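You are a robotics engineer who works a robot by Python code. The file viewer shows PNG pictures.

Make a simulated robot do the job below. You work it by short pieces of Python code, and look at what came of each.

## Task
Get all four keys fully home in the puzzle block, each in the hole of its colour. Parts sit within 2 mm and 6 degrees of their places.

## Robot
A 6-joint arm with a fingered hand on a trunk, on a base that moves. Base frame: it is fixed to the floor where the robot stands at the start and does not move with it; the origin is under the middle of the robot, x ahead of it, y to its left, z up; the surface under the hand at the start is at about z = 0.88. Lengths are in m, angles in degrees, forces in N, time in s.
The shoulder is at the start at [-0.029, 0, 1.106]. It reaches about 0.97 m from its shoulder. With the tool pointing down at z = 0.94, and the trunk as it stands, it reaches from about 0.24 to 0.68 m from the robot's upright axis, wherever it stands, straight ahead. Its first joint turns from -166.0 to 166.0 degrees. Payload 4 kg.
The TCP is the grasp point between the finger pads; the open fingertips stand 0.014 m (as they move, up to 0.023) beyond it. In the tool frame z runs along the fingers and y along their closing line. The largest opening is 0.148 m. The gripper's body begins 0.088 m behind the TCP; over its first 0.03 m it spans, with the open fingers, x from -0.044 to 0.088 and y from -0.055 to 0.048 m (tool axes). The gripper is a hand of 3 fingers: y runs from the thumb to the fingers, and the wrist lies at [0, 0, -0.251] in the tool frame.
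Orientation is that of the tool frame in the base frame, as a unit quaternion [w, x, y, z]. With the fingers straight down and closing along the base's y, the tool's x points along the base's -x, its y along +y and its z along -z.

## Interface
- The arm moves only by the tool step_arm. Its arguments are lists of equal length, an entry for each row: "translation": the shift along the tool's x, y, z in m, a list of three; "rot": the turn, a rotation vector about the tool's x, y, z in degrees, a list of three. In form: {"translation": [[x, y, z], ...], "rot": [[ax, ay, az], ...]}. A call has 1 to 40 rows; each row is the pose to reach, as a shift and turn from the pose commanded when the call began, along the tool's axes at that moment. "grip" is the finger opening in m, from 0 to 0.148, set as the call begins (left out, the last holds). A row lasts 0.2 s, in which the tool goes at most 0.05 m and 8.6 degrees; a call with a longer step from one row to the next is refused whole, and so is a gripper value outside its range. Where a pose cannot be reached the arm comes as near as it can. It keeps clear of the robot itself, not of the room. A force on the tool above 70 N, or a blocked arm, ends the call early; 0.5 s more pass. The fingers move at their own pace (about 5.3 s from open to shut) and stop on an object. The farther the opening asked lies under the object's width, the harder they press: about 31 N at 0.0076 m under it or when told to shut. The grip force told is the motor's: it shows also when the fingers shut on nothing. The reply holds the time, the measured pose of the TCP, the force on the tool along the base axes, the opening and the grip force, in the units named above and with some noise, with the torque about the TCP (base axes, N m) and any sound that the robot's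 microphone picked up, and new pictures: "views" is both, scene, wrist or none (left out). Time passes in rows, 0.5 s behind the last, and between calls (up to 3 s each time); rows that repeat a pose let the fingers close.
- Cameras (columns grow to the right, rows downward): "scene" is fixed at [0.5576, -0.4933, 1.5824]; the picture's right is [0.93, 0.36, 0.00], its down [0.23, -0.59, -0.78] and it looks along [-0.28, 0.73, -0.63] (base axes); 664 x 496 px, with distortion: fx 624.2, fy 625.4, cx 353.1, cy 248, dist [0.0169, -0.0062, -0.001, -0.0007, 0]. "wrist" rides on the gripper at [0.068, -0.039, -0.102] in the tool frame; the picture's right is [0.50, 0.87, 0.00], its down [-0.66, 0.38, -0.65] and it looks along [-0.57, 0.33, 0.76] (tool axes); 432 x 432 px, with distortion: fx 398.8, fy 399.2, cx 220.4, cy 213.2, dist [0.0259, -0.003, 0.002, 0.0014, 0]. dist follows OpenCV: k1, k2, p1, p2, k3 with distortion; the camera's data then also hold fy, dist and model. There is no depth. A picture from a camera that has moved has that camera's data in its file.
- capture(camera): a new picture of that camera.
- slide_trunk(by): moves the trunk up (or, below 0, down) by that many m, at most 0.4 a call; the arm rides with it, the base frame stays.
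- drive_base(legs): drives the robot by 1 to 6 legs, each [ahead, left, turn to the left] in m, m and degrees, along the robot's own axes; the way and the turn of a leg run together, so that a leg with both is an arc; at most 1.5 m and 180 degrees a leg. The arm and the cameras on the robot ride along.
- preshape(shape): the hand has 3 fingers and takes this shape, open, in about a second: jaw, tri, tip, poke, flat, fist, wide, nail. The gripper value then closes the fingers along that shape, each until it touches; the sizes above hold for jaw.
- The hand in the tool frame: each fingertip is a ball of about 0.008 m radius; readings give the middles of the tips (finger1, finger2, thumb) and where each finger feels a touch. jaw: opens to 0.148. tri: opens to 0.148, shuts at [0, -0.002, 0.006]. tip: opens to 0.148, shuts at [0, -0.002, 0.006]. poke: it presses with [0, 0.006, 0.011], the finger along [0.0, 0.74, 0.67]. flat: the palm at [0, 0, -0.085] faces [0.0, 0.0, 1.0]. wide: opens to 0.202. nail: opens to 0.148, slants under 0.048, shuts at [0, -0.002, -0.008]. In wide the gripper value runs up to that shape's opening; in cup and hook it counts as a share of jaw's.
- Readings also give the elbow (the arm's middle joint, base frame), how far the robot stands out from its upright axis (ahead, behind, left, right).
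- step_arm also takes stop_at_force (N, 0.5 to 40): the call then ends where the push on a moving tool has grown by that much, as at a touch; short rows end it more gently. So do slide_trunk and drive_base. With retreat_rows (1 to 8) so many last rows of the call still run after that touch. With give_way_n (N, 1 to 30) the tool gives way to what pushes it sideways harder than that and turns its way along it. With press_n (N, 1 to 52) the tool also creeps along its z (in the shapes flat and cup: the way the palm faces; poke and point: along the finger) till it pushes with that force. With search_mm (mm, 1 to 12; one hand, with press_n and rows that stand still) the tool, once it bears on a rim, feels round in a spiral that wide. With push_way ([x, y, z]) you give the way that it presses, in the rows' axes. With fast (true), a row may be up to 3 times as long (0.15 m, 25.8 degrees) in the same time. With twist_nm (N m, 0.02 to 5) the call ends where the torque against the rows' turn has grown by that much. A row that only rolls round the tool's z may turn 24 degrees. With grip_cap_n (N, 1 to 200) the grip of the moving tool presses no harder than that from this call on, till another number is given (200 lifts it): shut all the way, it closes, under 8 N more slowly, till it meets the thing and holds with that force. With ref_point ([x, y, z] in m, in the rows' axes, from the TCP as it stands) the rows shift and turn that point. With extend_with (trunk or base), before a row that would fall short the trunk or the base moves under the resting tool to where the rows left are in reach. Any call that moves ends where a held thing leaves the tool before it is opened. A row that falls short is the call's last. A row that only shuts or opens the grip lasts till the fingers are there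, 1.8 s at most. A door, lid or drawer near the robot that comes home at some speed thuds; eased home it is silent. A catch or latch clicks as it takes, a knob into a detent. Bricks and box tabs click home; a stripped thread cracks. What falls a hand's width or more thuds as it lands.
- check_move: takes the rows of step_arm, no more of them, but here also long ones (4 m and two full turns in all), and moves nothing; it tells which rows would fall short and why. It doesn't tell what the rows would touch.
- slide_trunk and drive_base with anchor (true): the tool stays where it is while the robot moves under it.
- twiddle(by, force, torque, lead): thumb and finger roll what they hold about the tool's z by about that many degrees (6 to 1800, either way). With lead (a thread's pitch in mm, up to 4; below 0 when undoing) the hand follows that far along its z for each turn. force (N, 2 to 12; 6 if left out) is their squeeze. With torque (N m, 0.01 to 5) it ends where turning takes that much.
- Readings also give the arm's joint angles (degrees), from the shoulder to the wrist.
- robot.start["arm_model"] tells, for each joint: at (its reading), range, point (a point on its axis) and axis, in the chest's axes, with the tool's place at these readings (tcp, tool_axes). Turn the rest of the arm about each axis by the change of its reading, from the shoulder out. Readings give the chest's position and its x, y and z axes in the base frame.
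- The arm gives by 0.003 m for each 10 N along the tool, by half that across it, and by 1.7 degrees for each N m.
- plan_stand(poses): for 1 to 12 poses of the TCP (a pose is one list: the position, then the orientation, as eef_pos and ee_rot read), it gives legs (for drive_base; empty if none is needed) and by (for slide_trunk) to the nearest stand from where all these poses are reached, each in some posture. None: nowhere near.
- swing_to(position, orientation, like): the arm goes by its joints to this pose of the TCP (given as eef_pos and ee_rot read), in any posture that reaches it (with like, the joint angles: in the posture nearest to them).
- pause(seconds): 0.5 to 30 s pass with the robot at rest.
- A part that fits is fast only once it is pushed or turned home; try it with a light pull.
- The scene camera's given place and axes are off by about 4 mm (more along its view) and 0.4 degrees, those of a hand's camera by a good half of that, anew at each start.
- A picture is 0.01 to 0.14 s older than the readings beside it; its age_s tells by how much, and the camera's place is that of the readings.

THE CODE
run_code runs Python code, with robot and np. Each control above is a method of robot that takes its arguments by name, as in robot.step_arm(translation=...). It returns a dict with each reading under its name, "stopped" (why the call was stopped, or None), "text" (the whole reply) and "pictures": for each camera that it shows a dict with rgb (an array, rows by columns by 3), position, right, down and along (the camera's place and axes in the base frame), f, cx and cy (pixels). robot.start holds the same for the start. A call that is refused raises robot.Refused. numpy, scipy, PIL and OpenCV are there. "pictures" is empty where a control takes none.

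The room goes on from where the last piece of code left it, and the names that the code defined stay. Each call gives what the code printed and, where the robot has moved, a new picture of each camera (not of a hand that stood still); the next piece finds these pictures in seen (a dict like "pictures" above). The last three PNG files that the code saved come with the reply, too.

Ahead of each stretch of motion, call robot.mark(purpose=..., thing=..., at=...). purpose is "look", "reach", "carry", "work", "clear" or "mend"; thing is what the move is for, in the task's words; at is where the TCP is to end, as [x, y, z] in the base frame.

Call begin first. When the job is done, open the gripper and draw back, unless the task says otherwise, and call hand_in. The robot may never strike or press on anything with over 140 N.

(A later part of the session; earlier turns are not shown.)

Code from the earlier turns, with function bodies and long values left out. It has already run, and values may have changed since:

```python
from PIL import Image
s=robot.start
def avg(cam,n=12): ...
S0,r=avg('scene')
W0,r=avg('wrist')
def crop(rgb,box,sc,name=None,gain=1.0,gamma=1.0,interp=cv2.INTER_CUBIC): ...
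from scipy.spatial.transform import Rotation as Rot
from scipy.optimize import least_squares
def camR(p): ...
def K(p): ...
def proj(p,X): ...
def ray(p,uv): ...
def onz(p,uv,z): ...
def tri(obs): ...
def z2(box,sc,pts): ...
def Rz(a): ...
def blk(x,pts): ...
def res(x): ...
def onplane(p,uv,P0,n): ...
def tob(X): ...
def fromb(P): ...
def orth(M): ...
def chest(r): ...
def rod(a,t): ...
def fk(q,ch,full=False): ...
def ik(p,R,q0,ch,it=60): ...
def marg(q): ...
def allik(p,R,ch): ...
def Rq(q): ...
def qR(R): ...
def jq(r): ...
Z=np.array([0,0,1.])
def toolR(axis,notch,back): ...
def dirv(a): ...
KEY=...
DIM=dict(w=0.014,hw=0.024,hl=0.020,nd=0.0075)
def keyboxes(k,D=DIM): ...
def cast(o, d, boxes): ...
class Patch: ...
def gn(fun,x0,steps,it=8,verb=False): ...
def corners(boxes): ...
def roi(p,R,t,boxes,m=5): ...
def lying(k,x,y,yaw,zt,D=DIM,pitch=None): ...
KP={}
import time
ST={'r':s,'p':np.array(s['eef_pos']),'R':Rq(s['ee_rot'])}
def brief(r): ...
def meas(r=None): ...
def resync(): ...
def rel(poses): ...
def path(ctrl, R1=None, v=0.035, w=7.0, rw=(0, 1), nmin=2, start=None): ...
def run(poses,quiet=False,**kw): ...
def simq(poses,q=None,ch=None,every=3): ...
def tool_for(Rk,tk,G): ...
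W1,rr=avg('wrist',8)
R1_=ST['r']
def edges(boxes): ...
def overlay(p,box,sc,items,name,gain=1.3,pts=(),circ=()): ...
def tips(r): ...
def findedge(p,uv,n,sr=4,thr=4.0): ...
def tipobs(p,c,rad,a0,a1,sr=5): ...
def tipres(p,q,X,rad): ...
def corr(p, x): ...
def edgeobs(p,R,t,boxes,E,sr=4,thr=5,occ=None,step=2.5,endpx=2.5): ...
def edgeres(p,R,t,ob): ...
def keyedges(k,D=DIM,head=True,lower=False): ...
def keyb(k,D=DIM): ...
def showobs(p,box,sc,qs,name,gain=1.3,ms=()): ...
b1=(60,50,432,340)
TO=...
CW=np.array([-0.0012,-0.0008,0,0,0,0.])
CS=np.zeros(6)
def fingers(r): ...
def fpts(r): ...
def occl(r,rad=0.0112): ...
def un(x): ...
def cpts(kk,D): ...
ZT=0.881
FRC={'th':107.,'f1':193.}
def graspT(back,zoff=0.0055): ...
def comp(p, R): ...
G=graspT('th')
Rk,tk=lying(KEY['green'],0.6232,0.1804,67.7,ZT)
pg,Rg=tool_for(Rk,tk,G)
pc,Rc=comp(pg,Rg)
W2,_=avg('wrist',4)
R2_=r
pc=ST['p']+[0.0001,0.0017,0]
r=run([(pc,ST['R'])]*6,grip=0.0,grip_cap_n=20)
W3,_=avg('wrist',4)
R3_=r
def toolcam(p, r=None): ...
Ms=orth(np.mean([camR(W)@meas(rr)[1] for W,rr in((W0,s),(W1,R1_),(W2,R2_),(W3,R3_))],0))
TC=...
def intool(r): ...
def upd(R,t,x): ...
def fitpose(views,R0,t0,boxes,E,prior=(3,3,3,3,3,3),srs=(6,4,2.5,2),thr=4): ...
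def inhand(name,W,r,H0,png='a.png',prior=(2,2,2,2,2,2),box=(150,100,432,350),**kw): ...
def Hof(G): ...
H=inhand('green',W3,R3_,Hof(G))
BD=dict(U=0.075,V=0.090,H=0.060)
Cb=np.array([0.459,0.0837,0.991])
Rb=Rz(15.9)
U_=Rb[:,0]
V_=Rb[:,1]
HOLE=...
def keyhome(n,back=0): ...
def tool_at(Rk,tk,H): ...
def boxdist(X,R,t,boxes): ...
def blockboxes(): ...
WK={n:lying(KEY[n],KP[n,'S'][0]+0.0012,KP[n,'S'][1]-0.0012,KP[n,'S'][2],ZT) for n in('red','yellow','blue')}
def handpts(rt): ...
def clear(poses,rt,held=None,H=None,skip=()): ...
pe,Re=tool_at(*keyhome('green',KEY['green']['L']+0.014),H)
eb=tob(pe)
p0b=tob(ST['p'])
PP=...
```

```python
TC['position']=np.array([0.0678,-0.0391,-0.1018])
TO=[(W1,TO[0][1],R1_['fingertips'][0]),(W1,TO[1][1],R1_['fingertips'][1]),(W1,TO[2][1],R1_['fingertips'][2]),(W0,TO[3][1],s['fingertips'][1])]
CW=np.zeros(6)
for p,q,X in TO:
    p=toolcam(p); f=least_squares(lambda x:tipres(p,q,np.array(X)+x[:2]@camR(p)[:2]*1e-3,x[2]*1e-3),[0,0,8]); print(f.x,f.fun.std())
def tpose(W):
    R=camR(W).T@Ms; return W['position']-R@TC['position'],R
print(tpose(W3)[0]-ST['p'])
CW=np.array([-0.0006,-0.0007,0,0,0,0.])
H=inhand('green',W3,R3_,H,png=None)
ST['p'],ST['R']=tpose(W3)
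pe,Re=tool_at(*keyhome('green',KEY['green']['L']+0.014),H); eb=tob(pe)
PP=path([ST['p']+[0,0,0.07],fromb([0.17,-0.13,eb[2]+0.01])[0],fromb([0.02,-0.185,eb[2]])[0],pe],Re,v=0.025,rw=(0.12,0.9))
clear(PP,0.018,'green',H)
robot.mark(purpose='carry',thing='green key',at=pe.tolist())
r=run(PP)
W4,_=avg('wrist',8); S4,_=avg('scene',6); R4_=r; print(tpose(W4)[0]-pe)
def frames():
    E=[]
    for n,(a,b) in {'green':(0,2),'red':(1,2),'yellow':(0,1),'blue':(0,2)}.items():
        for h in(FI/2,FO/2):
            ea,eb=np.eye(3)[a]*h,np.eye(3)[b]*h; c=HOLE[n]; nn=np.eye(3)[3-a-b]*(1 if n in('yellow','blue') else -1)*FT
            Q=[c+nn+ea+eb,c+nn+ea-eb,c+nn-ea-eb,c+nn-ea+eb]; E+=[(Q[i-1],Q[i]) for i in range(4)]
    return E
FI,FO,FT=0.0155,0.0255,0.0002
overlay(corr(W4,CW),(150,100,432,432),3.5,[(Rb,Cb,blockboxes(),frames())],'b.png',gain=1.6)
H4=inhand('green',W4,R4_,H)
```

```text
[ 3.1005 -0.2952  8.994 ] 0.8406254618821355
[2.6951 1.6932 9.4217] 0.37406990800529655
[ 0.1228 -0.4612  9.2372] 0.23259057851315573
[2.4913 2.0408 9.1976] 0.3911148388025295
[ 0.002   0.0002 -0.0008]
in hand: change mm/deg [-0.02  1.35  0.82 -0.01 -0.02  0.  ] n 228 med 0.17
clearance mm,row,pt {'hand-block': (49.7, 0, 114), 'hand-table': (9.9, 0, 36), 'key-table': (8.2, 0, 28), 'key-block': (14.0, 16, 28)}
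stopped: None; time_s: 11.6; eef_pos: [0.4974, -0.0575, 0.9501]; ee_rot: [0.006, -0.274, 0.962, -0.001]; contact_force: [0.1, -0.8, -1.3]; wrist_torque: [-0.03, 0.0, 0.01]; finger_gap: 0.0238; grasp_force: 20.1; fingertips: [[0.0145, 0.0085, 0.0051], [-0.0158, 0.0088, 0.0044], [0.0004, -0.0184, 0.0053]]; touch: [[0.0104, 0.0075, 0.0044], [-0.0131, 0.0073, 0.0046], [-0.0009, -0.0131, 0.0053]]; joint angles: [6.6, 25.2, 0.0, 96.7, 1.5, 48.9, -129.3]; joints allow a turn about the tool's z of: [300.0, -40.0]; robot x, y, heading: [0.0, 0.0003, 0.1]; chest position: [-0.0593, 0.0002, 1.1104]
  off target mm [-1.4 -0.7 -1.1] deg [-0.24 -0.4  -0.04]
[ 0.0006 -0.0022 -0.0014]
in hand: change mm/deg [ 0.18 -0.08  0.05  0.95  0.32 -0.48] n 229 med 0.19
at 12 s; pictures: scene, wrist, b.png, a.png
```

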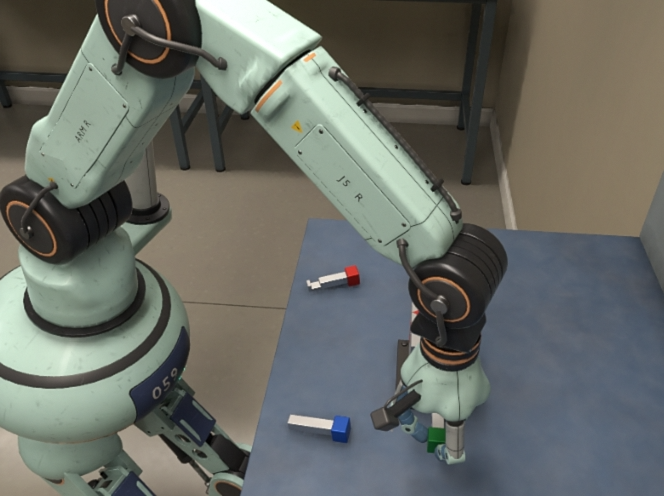

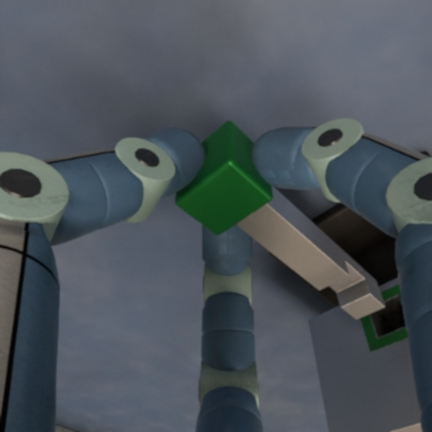

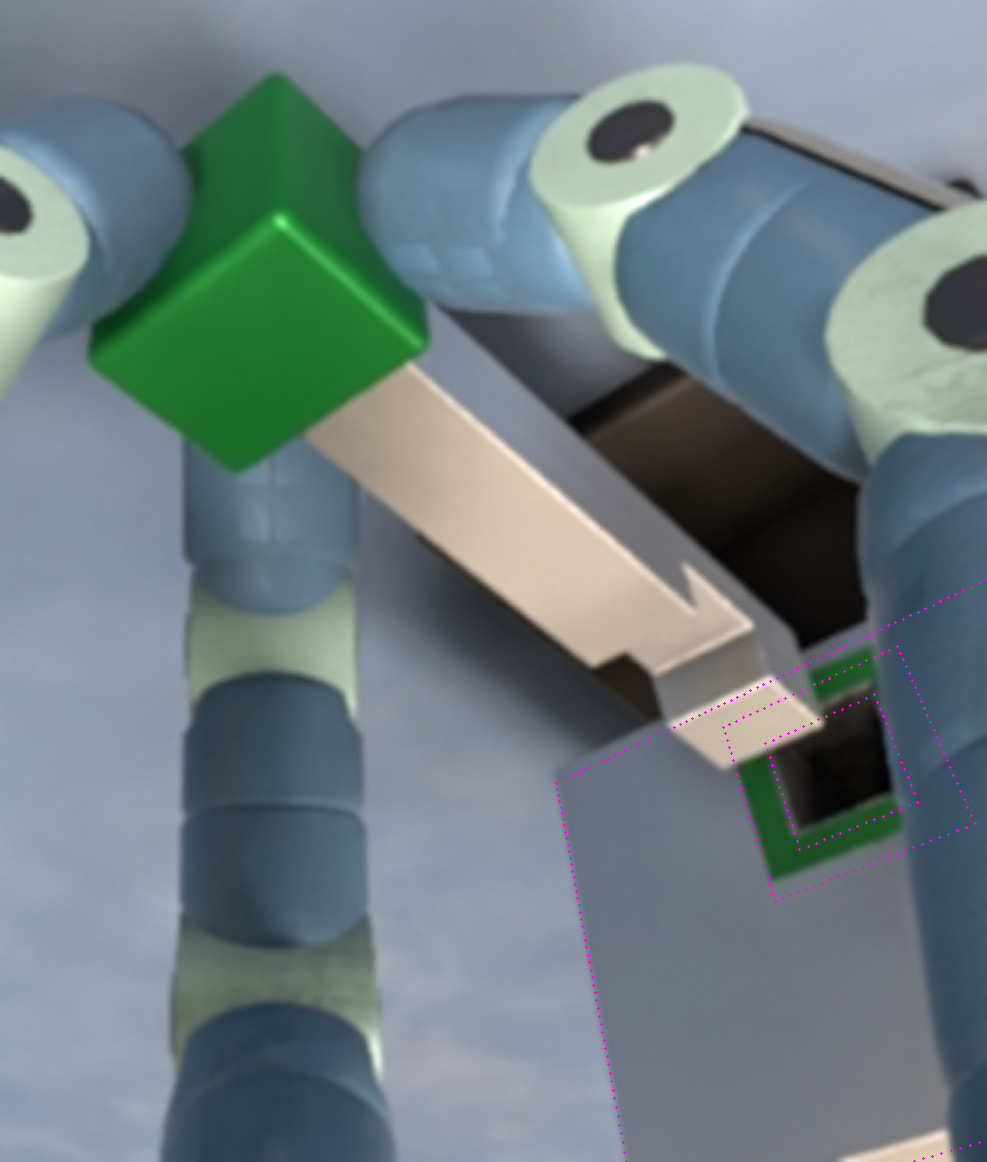

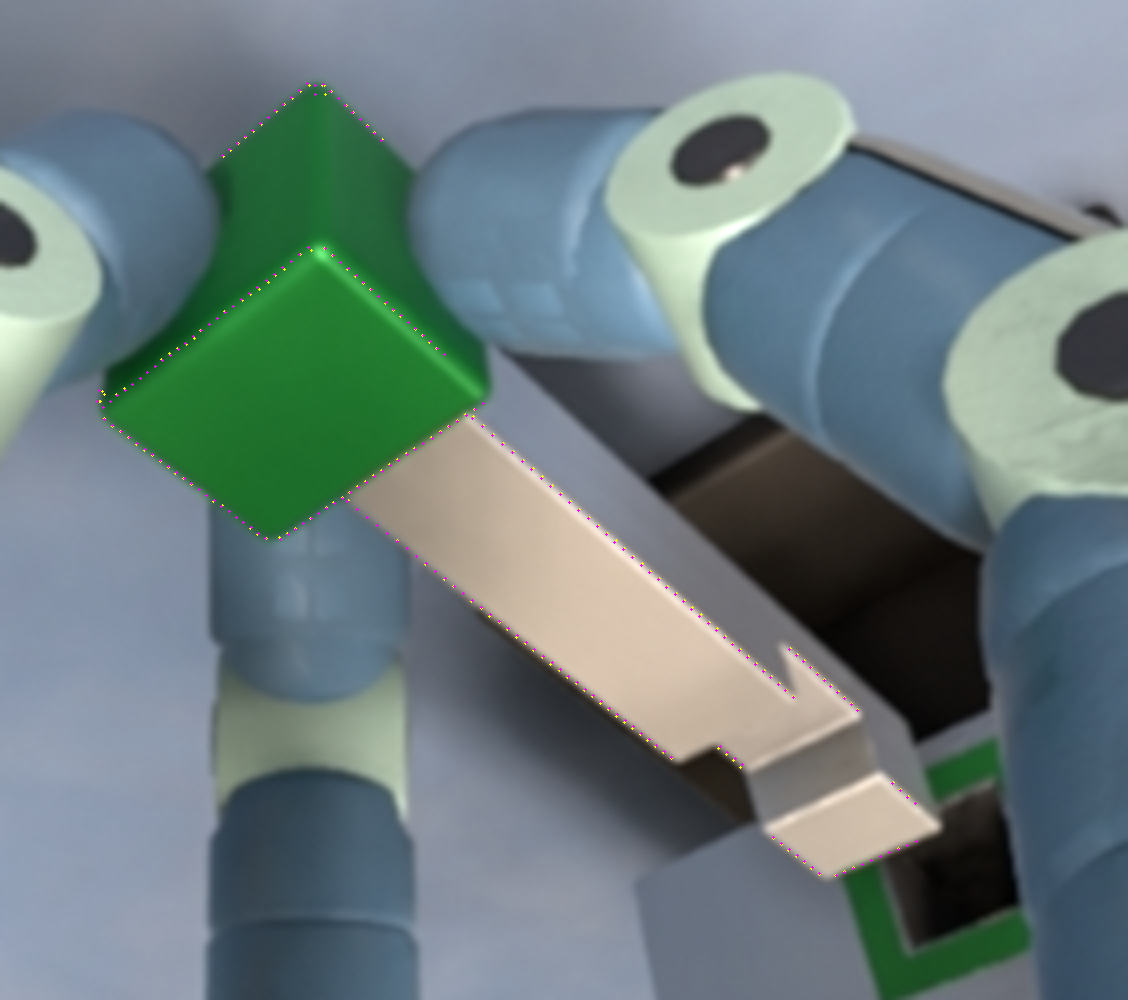

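```python
# bundle adjustment; every parameter: (value, prior value, sigma)
PAR={}
def par(n,v,sg): PAR[n]=[np.array(v,float).copy(),np.array(v,float).copy(),np.broadcast_to(np.array(sg,float),np.shape(v)).copy()]
par('CW',np.zeros(6),[.0015,.0015,.002,.2,.2,.2]); PAR['CW'][0][:2]=[-.002,-.0004]
par('CS',np.zeros(6),[.003,.003,.005,.3,.3,.3])
par('ZT',[0.881],.003); par('B',[*Cb,15.9],[.005,.005,.005,1]); par('BD',[.075,.09,.06],.002)
par('hg',[-.0025,-.0445],.002); par('hy',[.0155,.022],.002); par('hr',[.015,-.037],.002); par('hb',[.0085,-.014],.002); par('F',[.0155,.0255],.001)
par('D',[.0135,.0235,.020,.0075],[.0005,.0005,.0003,.0005])
for n,k in KEY.items(): par('k'+n,[k['L'],k['n0'] or 0,k['n1'] or 0],.0015)
par('lgreen',[.6232,.1804,67.7],[.005,.005,2])
for n in('red','yellow','blue'): par('l'+n,[*WK[n][1][:2],KP[n,'S'][2]],[.005,.005,2])
def val(): return {n:v[0] for n,v in PAR.items()}
def Dof(P): return dict(zip(('w','hw','hl','nd'),P['D']))
def kof(P,n): return dict(L=P['k'+n][0],n0=P['k'+n][1] if n!='blue' else None,n1=P['k'+n][2])
def holes(P):
    U,V,Hh=P['BD']; return {'green':np.array([P['hg'][0],-V/2,P['hg'][1]]),'red':np.array([-U/2,*P['hr']]),'yellow':np.array([*P['hy'],0]),'blue':np.array([P['hb'][0],V/2,P['hb'][1]])}
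def blockmodel(P):
    U,V,Hh=P['BD']; bx=np.array([((-U/2,-V/2,-Hh),(U/2,V/2,0))]); E=edges(bx); HO=holes(P)
    for n,(a,b) in {'green':(0,2),'red':(1,2),'yellow':(0,1),'blue':(0,2)}.items():
        for h in P['F']/2:
            ea,eb=np.eye(3)[a]*h,np.eye(3)[b]*h; c=HO[n]+np.eye(3)[3-a-b]*(1 if n in('yellow','blue') else -1)*FT
            Q=[c+ea+eb,c+ea-eb,c-ea-eb,c-ea+eb]; E+=[(Q[i-1],Q[i]) for i in range(4)]
    return bx,np.array(E)
VIEWS={}; ITEMS=[]
def view(n,p,r,wrist,sg=0.0006):
    VIEWS[n]=({k:v for k,v in p.items() if k!='ims'},r,wrist)
    if wrist: par('v'+n,np.zeros(6),[sg,sg,sg,.06,.06,.06])
def vtool(P,n):
    p,R=tpose(VIEWS[n][0]); x=P['v'+n]; return p+x[:3],Rot.from_rotvec(x[3:],degrees=True).as_matrix()@R
def vcam(P,n):
    p,r,w=VIEWS[n]
    if not w: return corr(p,P['CS'])
    t,R=vtool(P,n); M=Ms@R.T; return corr(dict(p,position=t+R@TC['position'],right=M[0],down=M[1],along=M[2]),P['CW'])
HB={}
def obj(P,o):
    if o[0]=='block': return (Rz(P['B'][3]),P['B'][:3],*blockmodel(P))
    k=kof(P,o[1]);D=Dof(P)
    if o[0]=='lie': R,t=lying(k,*P['l'+o[1]],P['ZT'][0],D); lower=False
    elif o[0]=='hand':
        p,Rt=vtool(P,o[3]); Rh,th=upd(*HB[o[2]],P[o[2]]); R,t=Rt@Rh,p+Rt@th; lower=True
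    E=keyedges(k,D,lower=lower); w=D['w']/2
    if k['n0']: E+=[((k['n0'],-w,w),(k['n0'],w,w)),((k['n1'],-w,w),(k['n1'],w,w))]
    return R,t,keyb(k,D),np.array(E,float)
def extract(P,vn,o,sr,thr=4):
    p=vcam(P,vn); R,t,boxes,E=obj(P,o); oo=(p['position']-t)@R; I=[];Uu=[];N=[]
    for i,(a,b) in enumerate(E):
        AB=np.array([a,b])@R.T+t
        if min((AB-p['position'])@p['along'])<0.03: continue
        ab=proj(p,AB); L=np.linalg.norm(ab[1]-ab[0])
        if L<6 or L>2000: continue
        u=np.linspace(2.5/L,1-2.5/L,min(40,max(2,int(L/3)))); tg=(ab[1]-ab[0])/L
        I+=[i]*len(u);Uu+=list(u);N+=[[-tg[1],tg[0]]]*len(u)
    I,Uu,N=np.array(I),np.array(Uu),np.array(N); X=E[I,0]+Uu[:,None]*(E[I,1]-E[I,0]); XW=X@R.T+t
    d=X-oo; L=np.linalg.norm(d,axis=1); m=cast(oo,d/L[:,None],boxes)[0]>L-3e-4
    if VIEWS[vn][2]: m&=~occl(VIEWS[vn][1],0.012)(p,XW)
    for v2,o2,_ in ITEMS:
        if v2==vn and o2!=o:
            R2,t2,b2_,_=obj(P,o2); b2_=b2_+np.array([-1,1])[None,:,None]*0.0015; dd=(XW-p['position'])@R2
            m&=cast((p['position']-t2)@R2,dd/L[:,None],b2_)[0]>L
    for R2,t2,b2_ in OCC.get(vn,[]):
        m&=cast((p['position']-t2)@R2,((XW-p['position'])@R2)/L[:,None],b2_+np.array([-1,1])[None,:,None]*0.002)[0]>L
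    if o[0]=='block' and vn=='S0': m&=~((I>=20)&(I<28))
    q,ok,b=findedge(p,proj(p,XW[m]),N[m],sr,thr)
    return I[m][ok],Uu[m][ok],N[m][ok],q[ok]
OCC={}; EXTRA=[]
def mpts(P,vn,o,ob):
    R,t,_,E=obj(P,o); I,Uu,N,q=ob; return proj(vcam(P,vn),(E[I,0]+Uu[:,None]*(E[I,1]-E[I,0]))@R.T+t)
def extra_tips(P):
    out=[]
    for p,q,X in TO:
        pc=corr(dict({k:v for k,v in p.items() if k!='ims'},**TC),P['CW']); X=np.array(X); e=np.r_[X[:2],0]/np.linalg.norm(X[:2])
        out.append(tipres(pc,q[::4],X+e*P['tip'][1]+Z*P['tip'][2],P['tip'][0])*0.4)
    return np.concatenate(out)
par('tip',[.009,0.0005,0],[.001,.001,.001]); EXTRA.append(extra_tips)
class Track(dict):
    def __getitem__(s,k): s.used.add(k); return dict.__getitem__(s,k)
def BA(srs=(6,4,2.5,2),its=3):
    global OBS,COV,IDX
    names=list(PAR); IDX={}; n=0
    for k in names: IDX[k]=np.arange(n,n+len(PAR[k][0])); n+=len(PAR[k][0])
    sg=np.concatenate([PAR[k][2] for k in names])
    for sr in srs:
        P=val(); OBS=[extract(P,vn,o,sr if VIEWS[vn][2] and vn!='W0' else min(sr,2.5)) for vn,o,w in ITEMS]
        funs=[(lambda P,vn=vn,o=o,ob=ob:((mpts(P,vn,o,ob)-ob[3])*ob[2]).sum(1),w,True) for (vn,o,w),ob in zip(ITEMS,OBS) if len(ob[0])]+[(f,1,False) for f in EXTRA]
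        for it in range(its):
            A=np.eye(n); g=np.concatenate([(PAR[k][0]-PAR[k][1])/PAR[k][2] for k in names])
            for f,w,rob in funs:
                P=Track(val()); P.used=set(); r0=f(P); J=np.zeros((len(r0),n))
                for k in list(P.used):
                    for j,c in enumerate(IDX[k]):
                        Q=val(); v=Q[k].copy(); v[j]+=sg[c]*1e-3; Q[k]=v; J[:,c]=(f(Q)-r0)*1e3
                ww=w**2/(1+(r0/0.5)**2) if rob else np.ones(len(r0))
                A+=J.T@(J*ww[:,None]); g+=J.T@(ww*r0)
            d=-np.linalg.solve(A,g)*sg
            for k in names: PAR[k][0]=PAR[k][0]+d[IDX[k]]
    COV=np.linalg.inv(A)*np.outer(sg,sg); P=val()
    print([(vn,o[:2],len(ob[0]),float(np.median(np.abs(((mpts(P,vn,o,ob)-ob[3])*ob[2]).sum(1))).round(2))) for (vn,o,w),ob in zip(ITEMS,OBS) if len(ob[0])])
def report(ks=None):
    for k in ks or PAR: print(k,PAR[k][0],'+-',np.sqrt(np.diag(COV))[IDX[k]])
def showv(vn,box,sc,name,gain=1.6):
    P=val(); L=[(ob[3],mpts(P,v,o,ob)) for (v,o,w),ob in zip(ITEMS,OBS) if v==vn and len(ob[0])]
    showobs(VIEWS[vn][0],box,sc,[a for a,b in L],name,gain,[b for a,b in L])
view('S0',S0,s,False); view('W0',W0,s,True); view('W1',W1,R1_,True); view('W2',W2,R2_,True); view('W4',W4,R4_,True)
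PAR['CW'][0][:2]=[-.0012,-.0008]
CW=PAR['CW'][0].copy(); H4=inhand('green',W4,R4_,H4,png=None); HB['H4']=H4; par('H4',np.zeros(6),3)
PAR['CS'][0][:2]=[0.0012,0.002]
ITEMS+=[('S0',('block',),1.5),('W0',('block',),0.7),('W4',('block',),1.5),('W1',('lie','green'),1),('W2',('lie','green'),1),('W4',('hand','green','H4','W4'),1),('W0',('lie','green'),0.7),('W0',('lie','yellow'),0.7),('W0',('lie','red'),0.7)]+[('S0',('lie',n),0.7) for n in KEY]
t0=time.time(); BA((6,5,4,2.5,2)); report(); print(time.time()-t0)
showv('W4',(290,240,432,432),6,'a.png'); showv('S0',(280,235,600,450),4.5,'b.png',1.2); showv('W0',(0,0,240,260),4,'c.png')
```

```text
in hand: change mm/deg [-0.47 -0.38 -0.06  0.01  0.01  0.  ] n 231 med 0.19
[('S0', ('block',), 195, 0.16), ('W0', ('block',), 43, 0.14), ('W4', ('block',), 88, 0.1), ('W1', ('lie', 'green'), 216, 0.09), ('W2', ('lie', 'green'), 278, 0.1), ('W4', ('hand', 'green'), 244, 0.15), ('W0', ('lie', 'green'), 73, 0.29), ('W0', ('lie', 'yellow'), 70, 0.35), ('W0', ('lie', 'red'), 24, 0.17), ('S0', ('lie', 'green'), 60, 0.11), ('S0', ('lie', 'red'), 47, 0.19), ('S0', ('lie', 'yellow'), 30, 0.26), ('S0', ('lie', 'blue'), 67, 0.11)]
CW [-0.002  -0.0001  0.0007 -0.021   0.0253 -0.0441] +- [0.0003 0.0006 0.0012 0.0995 0.0876 0.1078]
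CS [-0.0003  0.0014 -0.0004 -0.1513  0.141  -0.1411] +- [0.002  0.0021 0.0022 0.1324 0.1289 0.1202]
ZT [0.8801] +- [0.0012]
B [ 0.4605  0.0835  0.9896 15.4048] +- [0.0006 0.0007 0.0011 0.2126]
BD [0.0751 0.0907 0.0597] +- [0.0003 0.0005 0.0003]
hg [-0.0023 -0.0437] +- [0.0002 0.0002]
hy [0.0152 0.0223] +- [0.0003 0.0004]
hr [ 0.015 -0.037] +- [0.002 0.002]
hb [ 0.0084 -0.014 ] +- [0.0016 0.0012]
F [0.0146 0.025 ] +- [0.0002 0.0002]
D [0.0138 0.0237 0.0199 0.0076] +- [0.0001 0.0001 0.0001 0.0002]
kgreen [0.0798 0.0523 0.067 ] +- [0.0004 0.0003 0.0004]
kred [0.066  0.0453 0.0608] +- [0.0015 0.0015 0.0015]
kyellow [0.0489 0.005  0.0209] +- [0.0011 0.0014 0.0012]
kblue [0.0594 0.     0.    ] +- [0.001  0.0015 0.0015]
lgreen [ 0.6245  0.1802 67.7445] +- [0.0007 0.0006 0.1405]
lred [   0.273     0.2227 -144.0508] +- [0.0009 0.0009 1.0943]
lyellow [  0.3889   0.2965 102.8428] +- [0.0009 0.0008 0.7641]
lblue [   0.3643   -0.0547 -171.3487] +- [0.0009 0.001  0.7881]
tip [ 0.009   0.0013 -0.0004] +- [0.0003 0.0005 0.0009]
vW0 [ 0.      0.0003  0.0001  0.0121 -0.0107  0.026 ] +- [0.0005 0.0005 0.0006 0.0577 0.0555 0.0575]
vW1 [-0.0001  0.     -0.0002  0.004  -0.0043  0.0132] +- [0.0004 0.0004 0.0005 0.0576 0.0587 0.0541]
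vW2 [-0.0001 -0.0004 -0.0002 -0.0133  0.0099 -0.0115] +- [0.0004 0.0004 0.0004 0.0563 0.0579 0.0541]
vW4 [ 0.0001  0.0002  0.0003  0.0028  0.0058 -0.0022] +- [0.0005 0.0005 0.0005 0.0595 0.0577 0.0593]
H4 [ 0.4243 -1.5828 -0.6445 -0.1847  0.0744  0.0096] +- [0.6271 0.5681 1.0828 0.2617 0.1601 0.1574]
1.096247673034668
at 12 s; pictures: a.png, b.png, c.png
```

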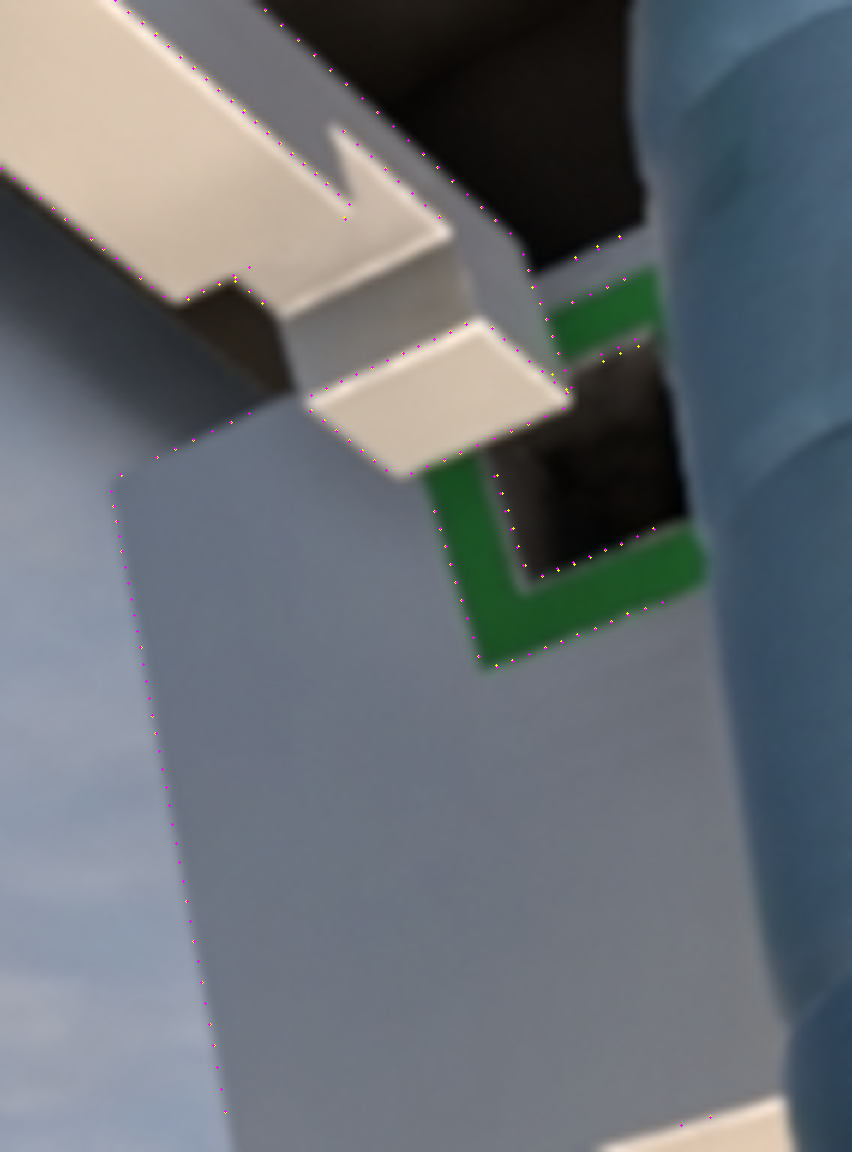

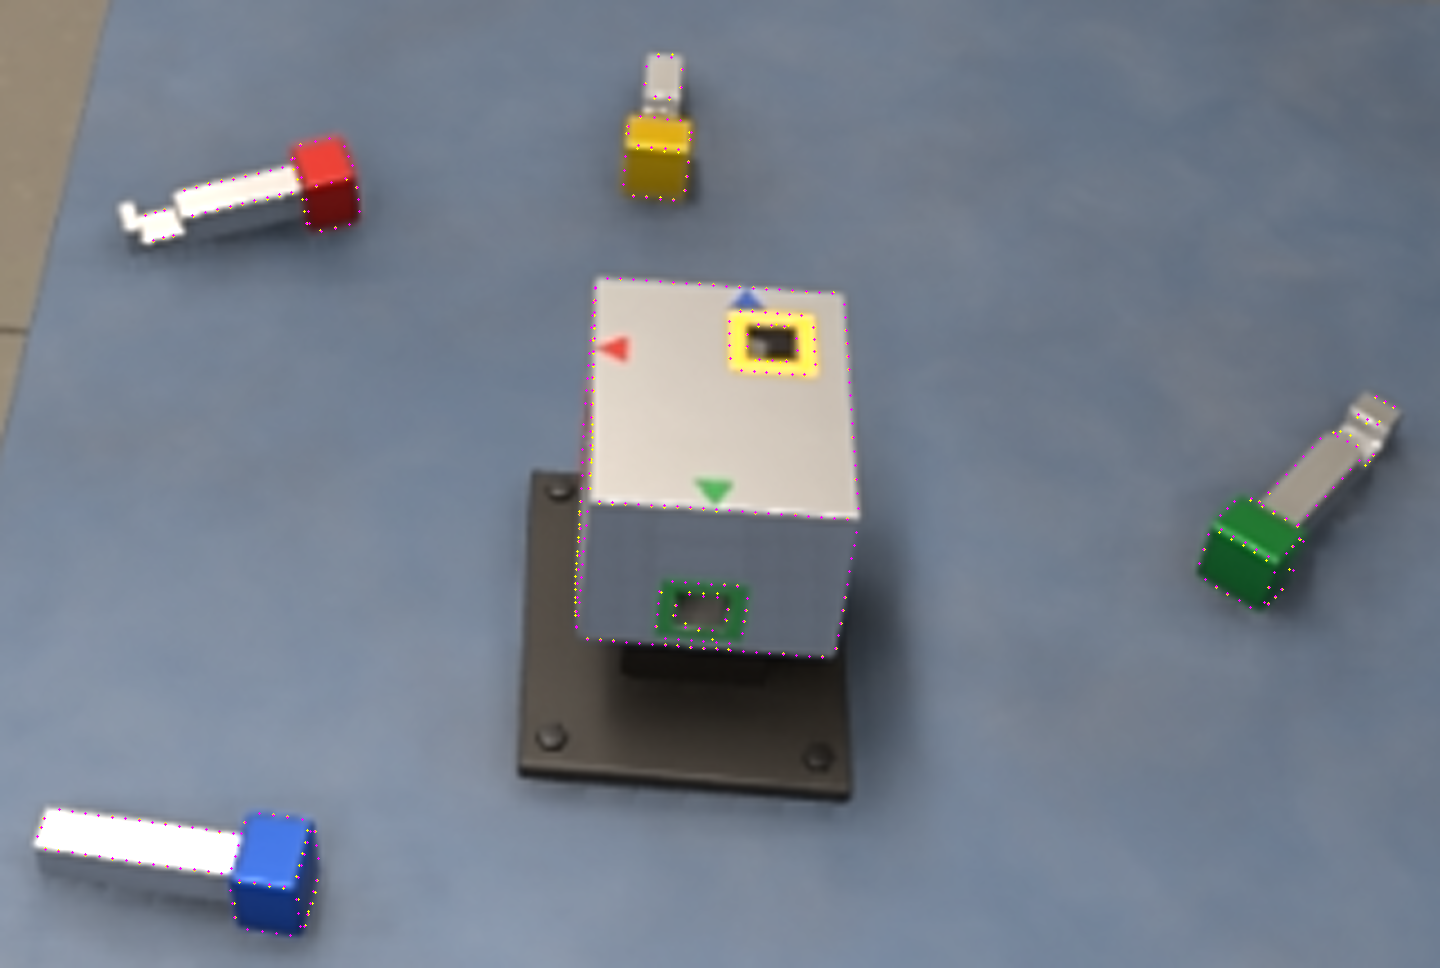

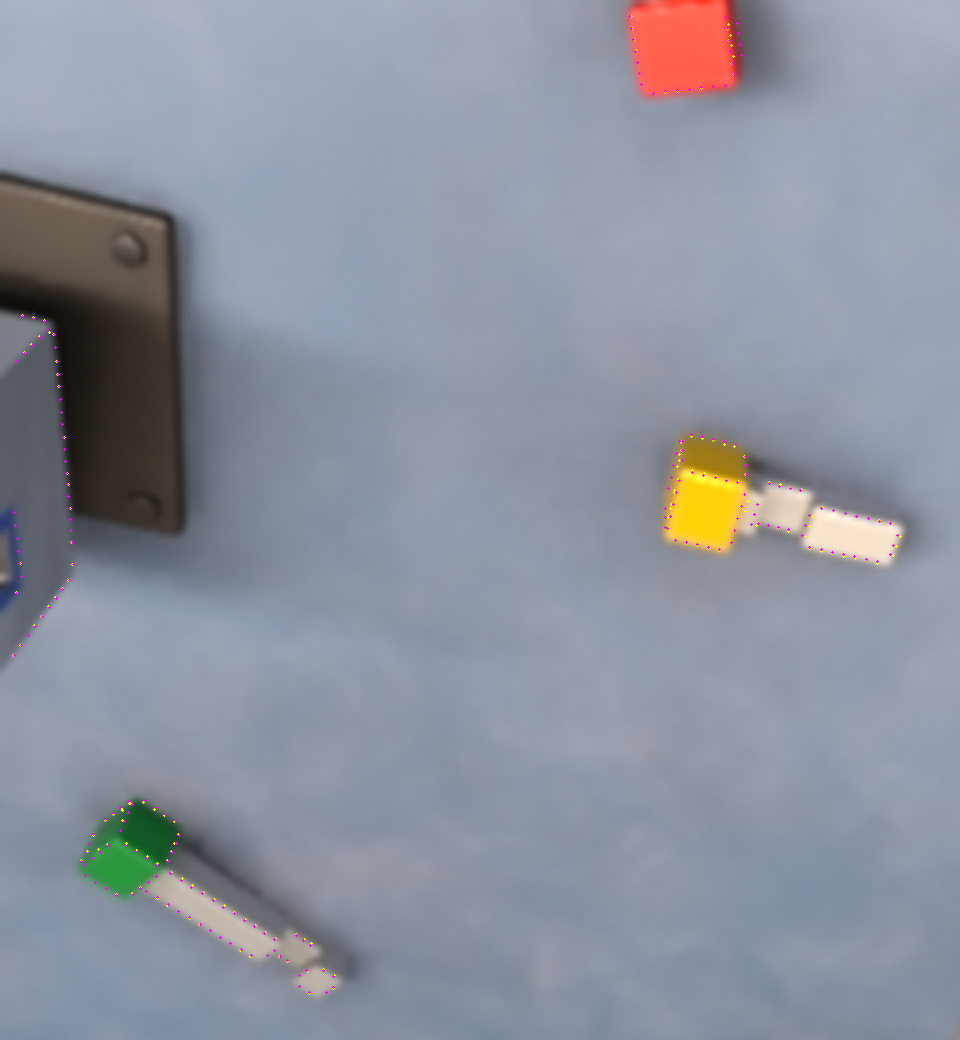

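```python
def adopt():
    global Cb,Rb,U_,V_,ZT,CW,CS,FI,FO
    P=val(); Cb=P['B'][:3].copy(); Rb=Rz(P['B'][3]); U_=Rb[:,0]; V_=Rb[:,1]; ZT=P['ZT'][0]; CW=P['CW'].copy(); CS=P['CS'].copy(); FI,FO=P['F']
    BD.update(zip('UVH',P['BD'])); HOLE.update(holes(P)); DIM.update(Dof(P))
    for n in KEY: KEY[n].update(kof(P,n))
    for n in KEY:
        if n not in DONE: WK[n]=lying(KEY[n],*P['l'+n],ZT)
        else: WK[n]=keyhome(n)
DONE=[]
def relhole(P,n,hn,vn):
    R,t,_,_=obj(P,('hand',n,hn,vn)); Rb=Rz(P['B'][3]); U,V=Rb[:,0],Rb[:,1]
    a,no={'green':(V,Z),'red':(U,V),'yellow':(-Z,-U),'blue':(-V,Z)}[n]; Rh=np.c_[a,np.cross(no,a),no]; th=Rb@holes(P)[n]+P['B'][:3]
    return np.r_[(t+R[:,0]*P['k'+n][0]-th)@Rh*1e3,Rot.from_matrix(Rh.T@R).as_rotvec(degrees=True)]
def relrep(n,hn,vn):
    P=val(); r0=relhole(P,n,hn,vn); J=np.zeros((6,len(COV)))
    for k in PAR:
        for j,c in enumerate(IDX[k]):
            Q=val(); v=Q[k].copy(); h=PAR[k][2][j]*1e-3; v[j]+=h; Q[k]=v; J[:,c]=(relhole(Q,n,hn,vn)-r0)/h
    print('tip in hole frame (depth,side,notch side) mm, angles',r0.round(2),'+-',np.sqrt(np.diag(J@COV@J.T)).round(2)); return r0
def aim(n,hn,vn,depth,off=(0,0)):
    # command that puts the held key on the hole's axis with its tip at that depth
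    P=val(); Hh=upd(*HB[hn],P[hn]); Rk,tk=keyhome(n,KEY[n]['L']-depth); p,R=tool_at(Rk,tk+Rk[:,1]*off[0]+Rk[:,2]*off[1],Hh); pv,Rv=vtool(P,vn)
    ST['p'],ST['R']=pv,Rv; return p,R
def look(vn,n,hprev,nimg=8,srs=(5,3,2),items=()):
    W,_=avg('wrist',nimg); view(vn,W,ST['r'],True); hn='H'+vn[1:]
    HB[hn]=inhand(n,W,ST['r'],upd(*HB[hprev],val()[hprev]) if isinstance(hprev,str) else hprev,png=None); par(hn,np.zeros(6),3)
    ITEMS.extend([(vn,('block',),1.5),(vn,('hand',n,hn,vn),1)]+[(vn,o,1) for o in items]); BA(srs); adopt(); report(['B','v'+vn]); relrep(n,hn,vn); return W
adopt(); relrep('green','H4','W4')
pe,Re=aim('green','H4','W4',-0.002)
robot.mark(purpose='carry',thing='green key',at=pe.tolist())
r=run(path([pe-V_*0.006,pe],Re,v=0.006))
W5=look('W5','green','H4'); showv('W5',(290,220,432,400),6,'a.png')
```

```text
tip in hole frame (depth,side,notch side) mm, angles [-14.64  -1.79  -1.55   0.54   0.82   0.03] +- [0.82 0.34 0.58 0.27 0.17 0.25]
stopped: None; time_s: 12.9; eef_pos: [0.492, -0.0464, 0.9523]; ee_rot: [0.01, -0.274, 0.962, 0.006]; contact_force: [0.0, 0.0, -2.0]; wrist_torque: [-0.04, 0.0, -0.03]; finger_gap: 0.0238; grasp_force: 19.7; fingertips: [[0.0145, 0.0085, 0.0051], [-0.0158, 0.0088, 0.0044], [0.0004, -0.0184, 0.0053]]; touch: [[0.01, 0.0066, 0.005], [-0.0136, 0.0071, 0.005], [-0.0018, -0.0129, 0.0057]]; joint angles: [5.8, 24.2, 0.0, 98.2, 2.5, 48.2, -129.2]; joints allow a turn about the tool's z of: [300.0, -40.0]; robot x, y, heading: [0.0, 0.0003, 0.1]; chest position: [-0.0593, 0.0002, 1.1104]
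  off target mm [-2.3  0.9  1.9] deg [ 0.07  0.02 -0.02]
in hand: change mm/deg [-0.01  0.05  0.01  0.33 -0.04  0.04] n 235 med 0.08
[('S0', ('block',), 195, 0.16), ('W0', ('block',), 43, 0.11), ('W4', ('block',), 83, 0.08), ('W1', ('lie', 'green'), 215, 0.08), ('W2', ('lie', 'green'), 278, 0.1), ('W4', ('hand', 'green'), 247, 0.15), ('W0', ('lie', 'green'), 73, 0.29), ('W0', ('lie', 'yellow'), 70, 0.34), ('W0', ('lie', 'red'), 24, 0.17), ('S0', ('lie', 'green'), 60, 0.1), ('S0', ('lie', 'red'), 47, 0.18), ('S0', ('lie', 'yellow'), 30, 0.28), ('S0', ('lie', 'blue'), 67, 0.11), ('W5', ('block',), 109, 0.08), ('W5', ('hand', 'green'), 240, 0.12)]
B [ 0.4602  0.0836  0.9898 15.6013] +- [0.0006 0.0007 0.001  0.1834]
vW5 [ 0.0005 -0.0005  0.     -0.0043  0.0248 -0.0238] +- [0.0004 0.0004 0.0004 0.0588 0.0561 0.0584]
tip in hole frame (depth,side,notch side) mm, angles [-2.01 -0.27  0.77  0.19 -0.07 -0.28] +- [0.76 0.3  0.54 0.26 0.17 0.21]
at 13 s; pictures: scene, wrist, a.png
```

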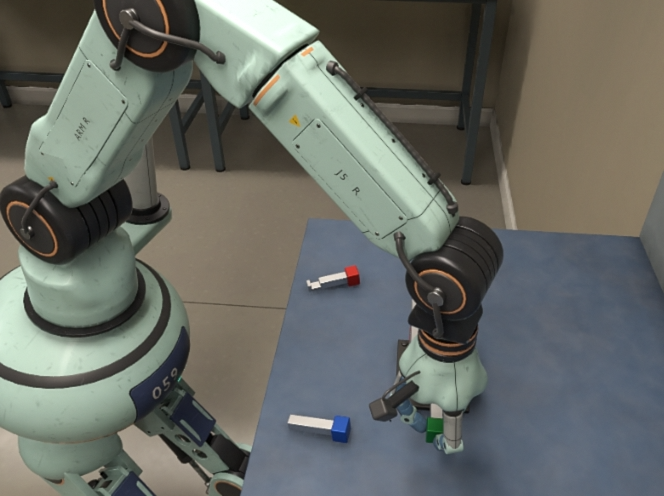

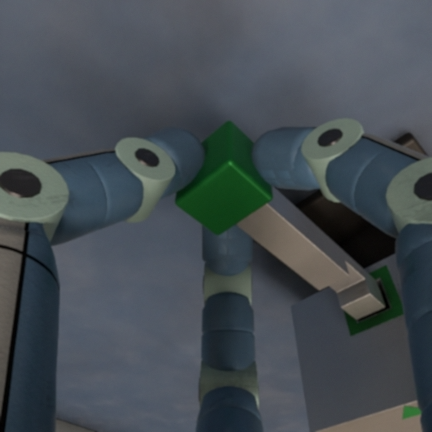

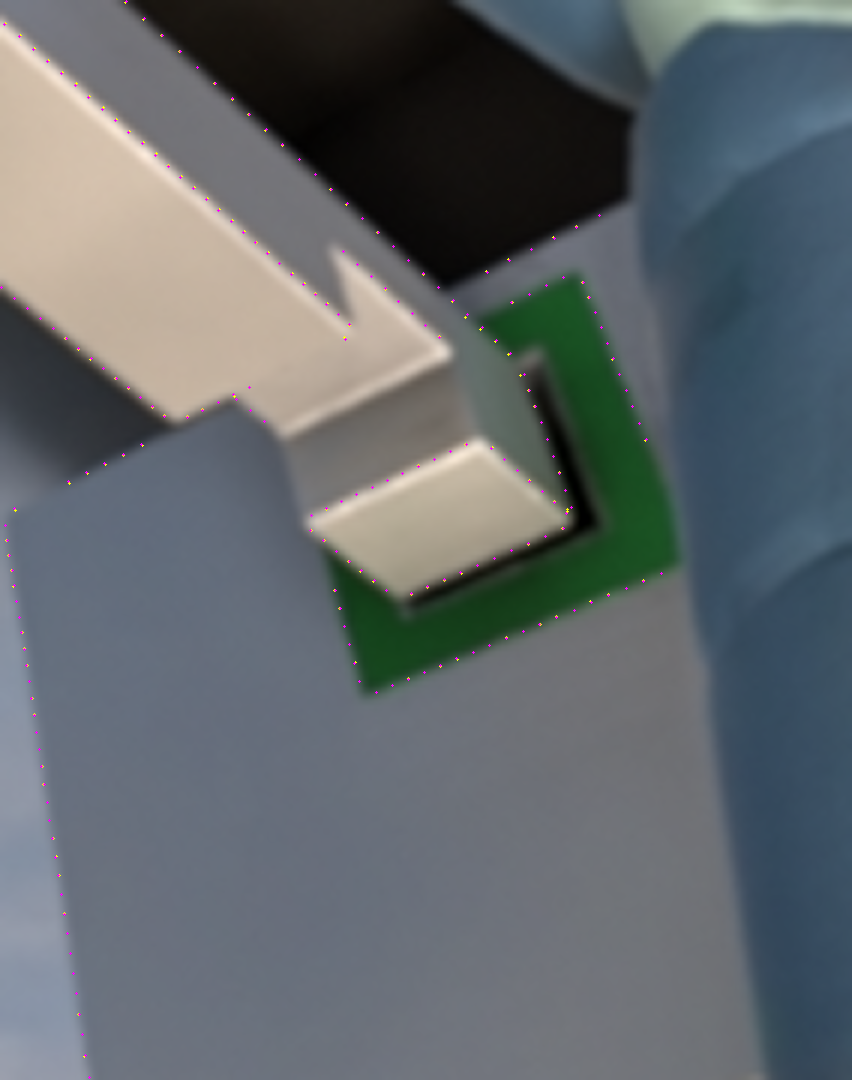

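```python
for d in(0.045,0.05,0.055): clear([aim('green','H5','W5',d)],0.018,skip=('green',)); clear([aim('green','H5','W5',d)],0.028,skip=('green',))
PP=[aim('green','H5','W5',d) for d in(-0.0017,-0.001,0,0.001,0.0025,0.005,0.009,0.014,0.019,0.024,0.029,0.034,0.039,0.043,0.045)]
robot.mark(purpose='work',thing='green key',at=PP[-1][0].tolist())
r=run(PP,stop_at_force=5)
W6=look('W6','green','H5'); showv('W6',(200,130,432,400),4,'a.png')
```

```text
clearance mm,row,pt {'hand-block': (-2.6, 0, 59), 'hand-table': (55.8, 0, 0)}
clearance mm,row,pt {'hand-block': (-5.5, 0, 57), 'hand-table': (55.6, 0, 0)}
clearance mm,row,pt {'hand-block': (-7.3, 0, 58), 'hand-table': (55.8, 0, 0)}
clearance mm,row,pt {'hand-block': (-10.1, 0, 57), 'hand-table': (55.6, 0, 0)}
clearance mm,row,pt {'hand-block': (-11.0, 0, 57), 'hand-table': (55.8, 0, 0)}
clearance mm,row,pt {'hand-block': (-11.0, 0, 52), 'hand-table': (55.6, 0, 0)}
stopped: stopped in row 6: the force on the tool changed by as much as was asked; the commanded pose now lies on the row's line, as far along as the tool got; time_s: 14.5; eef_pos: [0.4928, -0.045, 0.9517]; ee_rot: [0.012, -0.277, 0.961, 0.004]; contact_force: [1.1, -2.3, -1.3]; wrist_torque: [-0.07, -0.03, -0.01]; finger_gap: 0.0242; grasp_force: 20.5; fingertips: [[0.0153, 0.0082, 0.0045], [-0.0158, 0.0088, 0.0044], [0.0004, -0.0184, 0.0053]]; touch: [[0.0096, 0.0068, 0.0046], [-0.0118, 0.0066, 0.0051], [-0.0026, -0.0137, 0.0049]]; joint angles: [5.6, 24.0, 0.0, 98.7, 2.6, 47.6, -129.4]; joints allow a turn about the tool's z of: [300.0, -40.0]; robot x, y, heading: [0.0, 0.0003, 0.1]; chest position: [-0.0593, 0.0, 1.1104]; stopped in row 6: the force on the tool changed by as much as was asked; the commanded pose now lies on the row's line, as far along as the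 tool got
  off target mm [ 11.  -43.5   1.3] deg [-0.12 -0.14  0.1 ]
in hand: change mm/deg [-0.58  0.21  0.22 -0.32 -0.28  0.68] n 237 med 0.11
[('S0', ('block',), 195, 0.15), ('W0', ('block',), 43, 0.11), ('W4', ('block',), 79, 0.08), ('W1', ('lie', 'green'), 214, 0.08), ('W2', ('lie', 'green'), 278, 0.1), ('W4', ('hand', 'green'), 246, 0.14), ('W0', ('lie', 'green'), 73, 0.29), ('W0', ('lie', 'yellow'), 70, 0.34), ('W0', ('lie', 'red'), 24, 0.18), ('S0', ('lie', 'green'), 60, 0.12), ('S0', ('lie', 'red'), 47, 0.18), ('S0', ('lie', 'yellow'), 30, 0.29), ('S0', ('lie', 'blue'), 67, 0.11), ('W5', ('block',), 103, 0.08), ('W5', ('hand', 'green'), 239, 0.12), ('W6', ('block',), 94, 0.06), ('W6', ('hand', 'green'), 219, 0.12)]
B [ 0.4598  0.0836  0.9898 15.5938] +- [0.0005 0.0006 0.0009 0.1736]
vW6 [ 0.001  -0.0002  0.0001  0.0039  0.0116 -0.0229] +- [0.0003 0.0004 0.0003 0.0587 0.0556 0.0582]
tip in hole frame (depth,side,notch side) mm, angles [-0.3   1.7   0.53 -0.71 -0.29  0.74] +- [0.74 0.32 0.53 0.29 0.18 0.21]
at 15 s; pictures: scene, wrist, a.png
```

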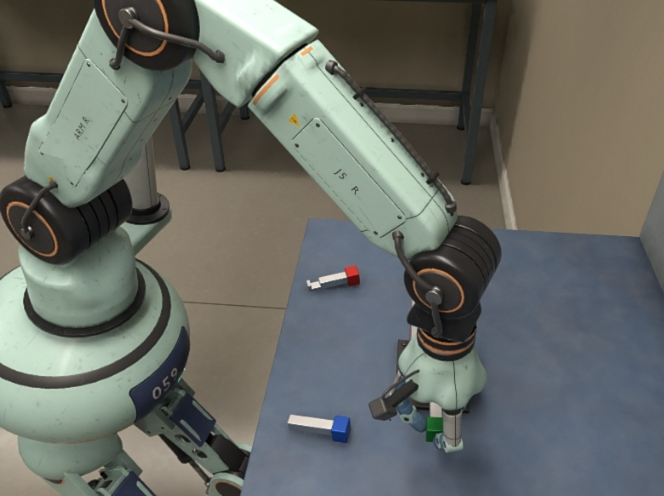

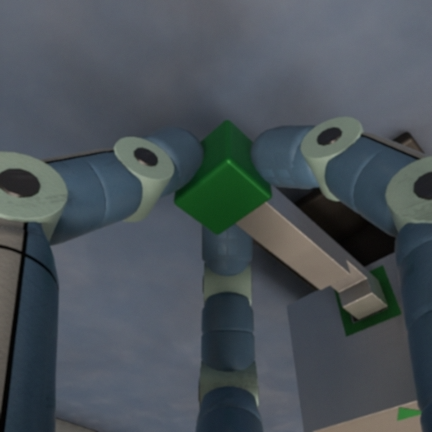

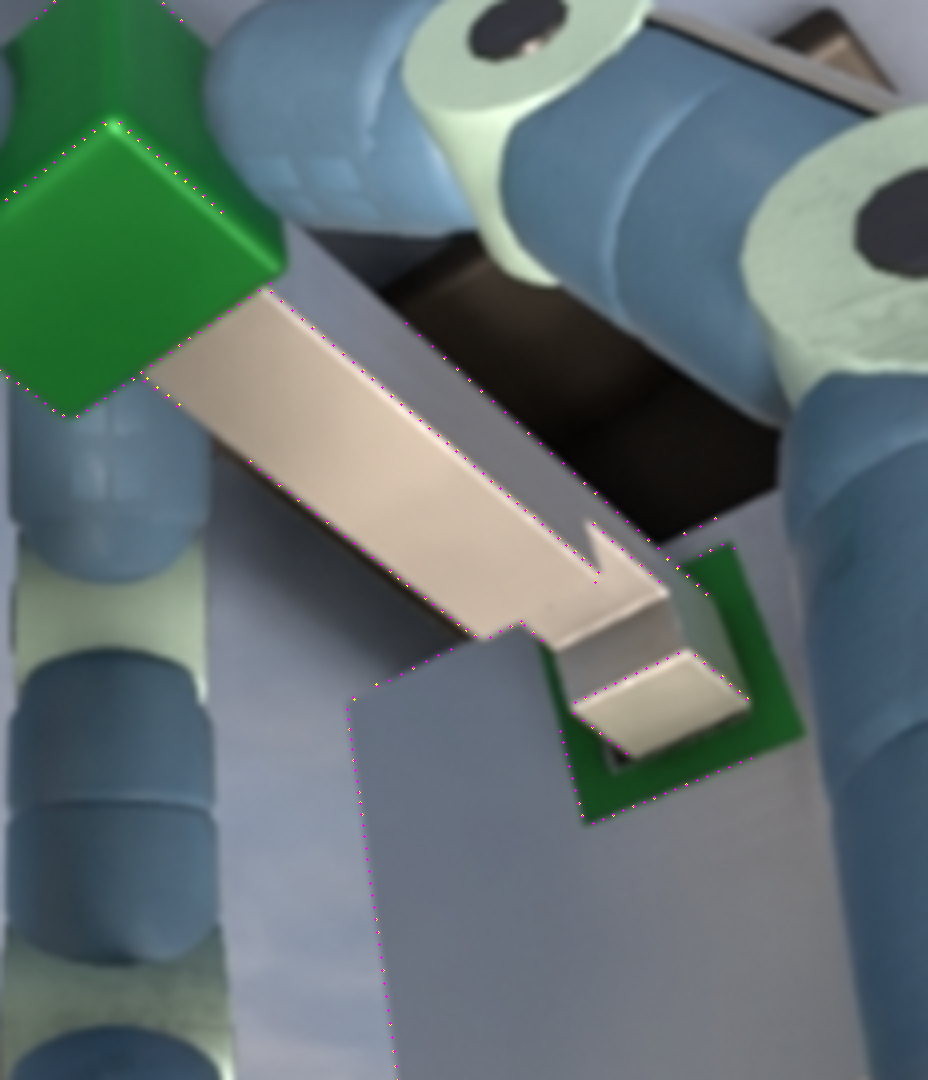

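```python
EXTRA.append(lambda P:relhole(P,'green','H6','W6')[:1]/0.15)
BA((2,2)); adopt()
for i in '456':
    relrep('green','H'+i,'W'+i); p,R=vtool(val(),'W'+i); print('   tool in block frame',(tob(p)*1e3).round(2),(tob(tpose(VIEWS['W'+i][0])[0])*1e3).round(2),Rot.from_matrix(Rb.T@R@PP[0][1].T@Rb).as_rotvec(degrees=True).round(2))
print(tob(PP[2][0])*1e3); report(['D','F','hg','kgreen','B','ZT'])
a=crop(W5['rgb'],(325,255,410,345),9,gain=2); b=crop(W6['rgb'],(325,255,410,345),9,gain=2)
Image.fromarray(np.concatenate([np.array(a),np.array(b)],1)).save('a.png')
for d in(0.03,0.035,0.04): clear([tool_at(*keyhome('green',KEY['green']['L']-d),H4)],0.028,skip=('green',))
```

```text
[('S0', ('block',), 195, 0.15), ('W0', ('block',), 43, 0.11), ('W4', ('block',), 79, 0.07), ('W1', ('lie', 'green'), 214, 0.09), ('W2', ('lie', 'green'), 278, 0.1), ('W4', ('hand', 'green'), 246, 0.14), ('W0', ('lie', 'green'), 73, 0.3), ('W0', ('lie', 'yellow'), 70, 0.33), ('W0', ('lie', 'red'), 24, 0.19), ('S0', ('lie', 'green'), 60, 0.13), ('S0', ('lie', 'red'), 47, 0.18), ('S0', ('lie', 'yellow'), 30, 0.3), ('S0', ('lie', 'blue'), 67, 0.11), ('W5', ('block',), 103, 0.08), ('W5', ('hand', 'green'), 239, 0.12), ('W6', ('block',), 94, 0.06), ('W6', ('hand', 'green'), 217, 0.12)]
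tip in hole frame (depth,side,notch side) mm, angles [-14.55  -1.64  -1.63   0.59   0.81  -0.22] +- [0.49 0.24 0.34 0.27 0.17 0.21]
   tool in block frame [  -0.61 -147.24  -39.78] [  -0.17 -147.96  -40.02] [-0.82  0.65 -0.2 ]
tip in hole frame (depth,side,notch side) mm, angles [-1.87 -0.33  0.67  0.2  -0.07 -0.29] +- [0.41 0.19 0.3  0.26 0.17 0.21]
   tool in block frame [  -2.08 -134.66  -38.8 ] [  -2.07 -134.24  -38.76] [ 0.07  0.18 -0.27]
tip in hole frame (depth,side,notch side) mm, angles [-0.01  1.6   0.34 -0.7  -0.3   0.75] +- [0.15 0.16 0.22 0.29 0.18 0.21]
   tool in block frame [  -2.36 -132.26  -39.63] [  -3.32 -131.84  -39.71] [-0.04 -0.09  0.08]
[  -1.6069 -132.8013  -39.4096]
D [0.0138 0.0237 0.0199 0.0076] +- [0.0001 0.0001 0.0001 0.0001]
F [0.0146 0.0249] +- [0.0002 0.0001]
hg [-0.0024 -0.0437] +- [0.0002 0.0002]
kgreen [0.0799 0.0523 0.0671] +- [0.0003 0.0002 0.0003]
B [ 0.4598  0.0835  0.9898 15.5908] +- [0.0005 0.0006 0.0009 0.1734]
ZT [0.8802] +- [0.001]
clearance mm,row,pt {'hand-block': (8.5, 0, 59), 'hand-table': (55.2, 0, 0)}
clearance mm,row,pt {'hand-block': (3.8, 0, 58), 'hand-table': (55.2, 0, 0)}
clearance mm,row,pt {'hand-block': (-1.1, 0, 58), 'hand-table': (55.2, 0, 0)}
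at 15 s; pictures: a.png
```

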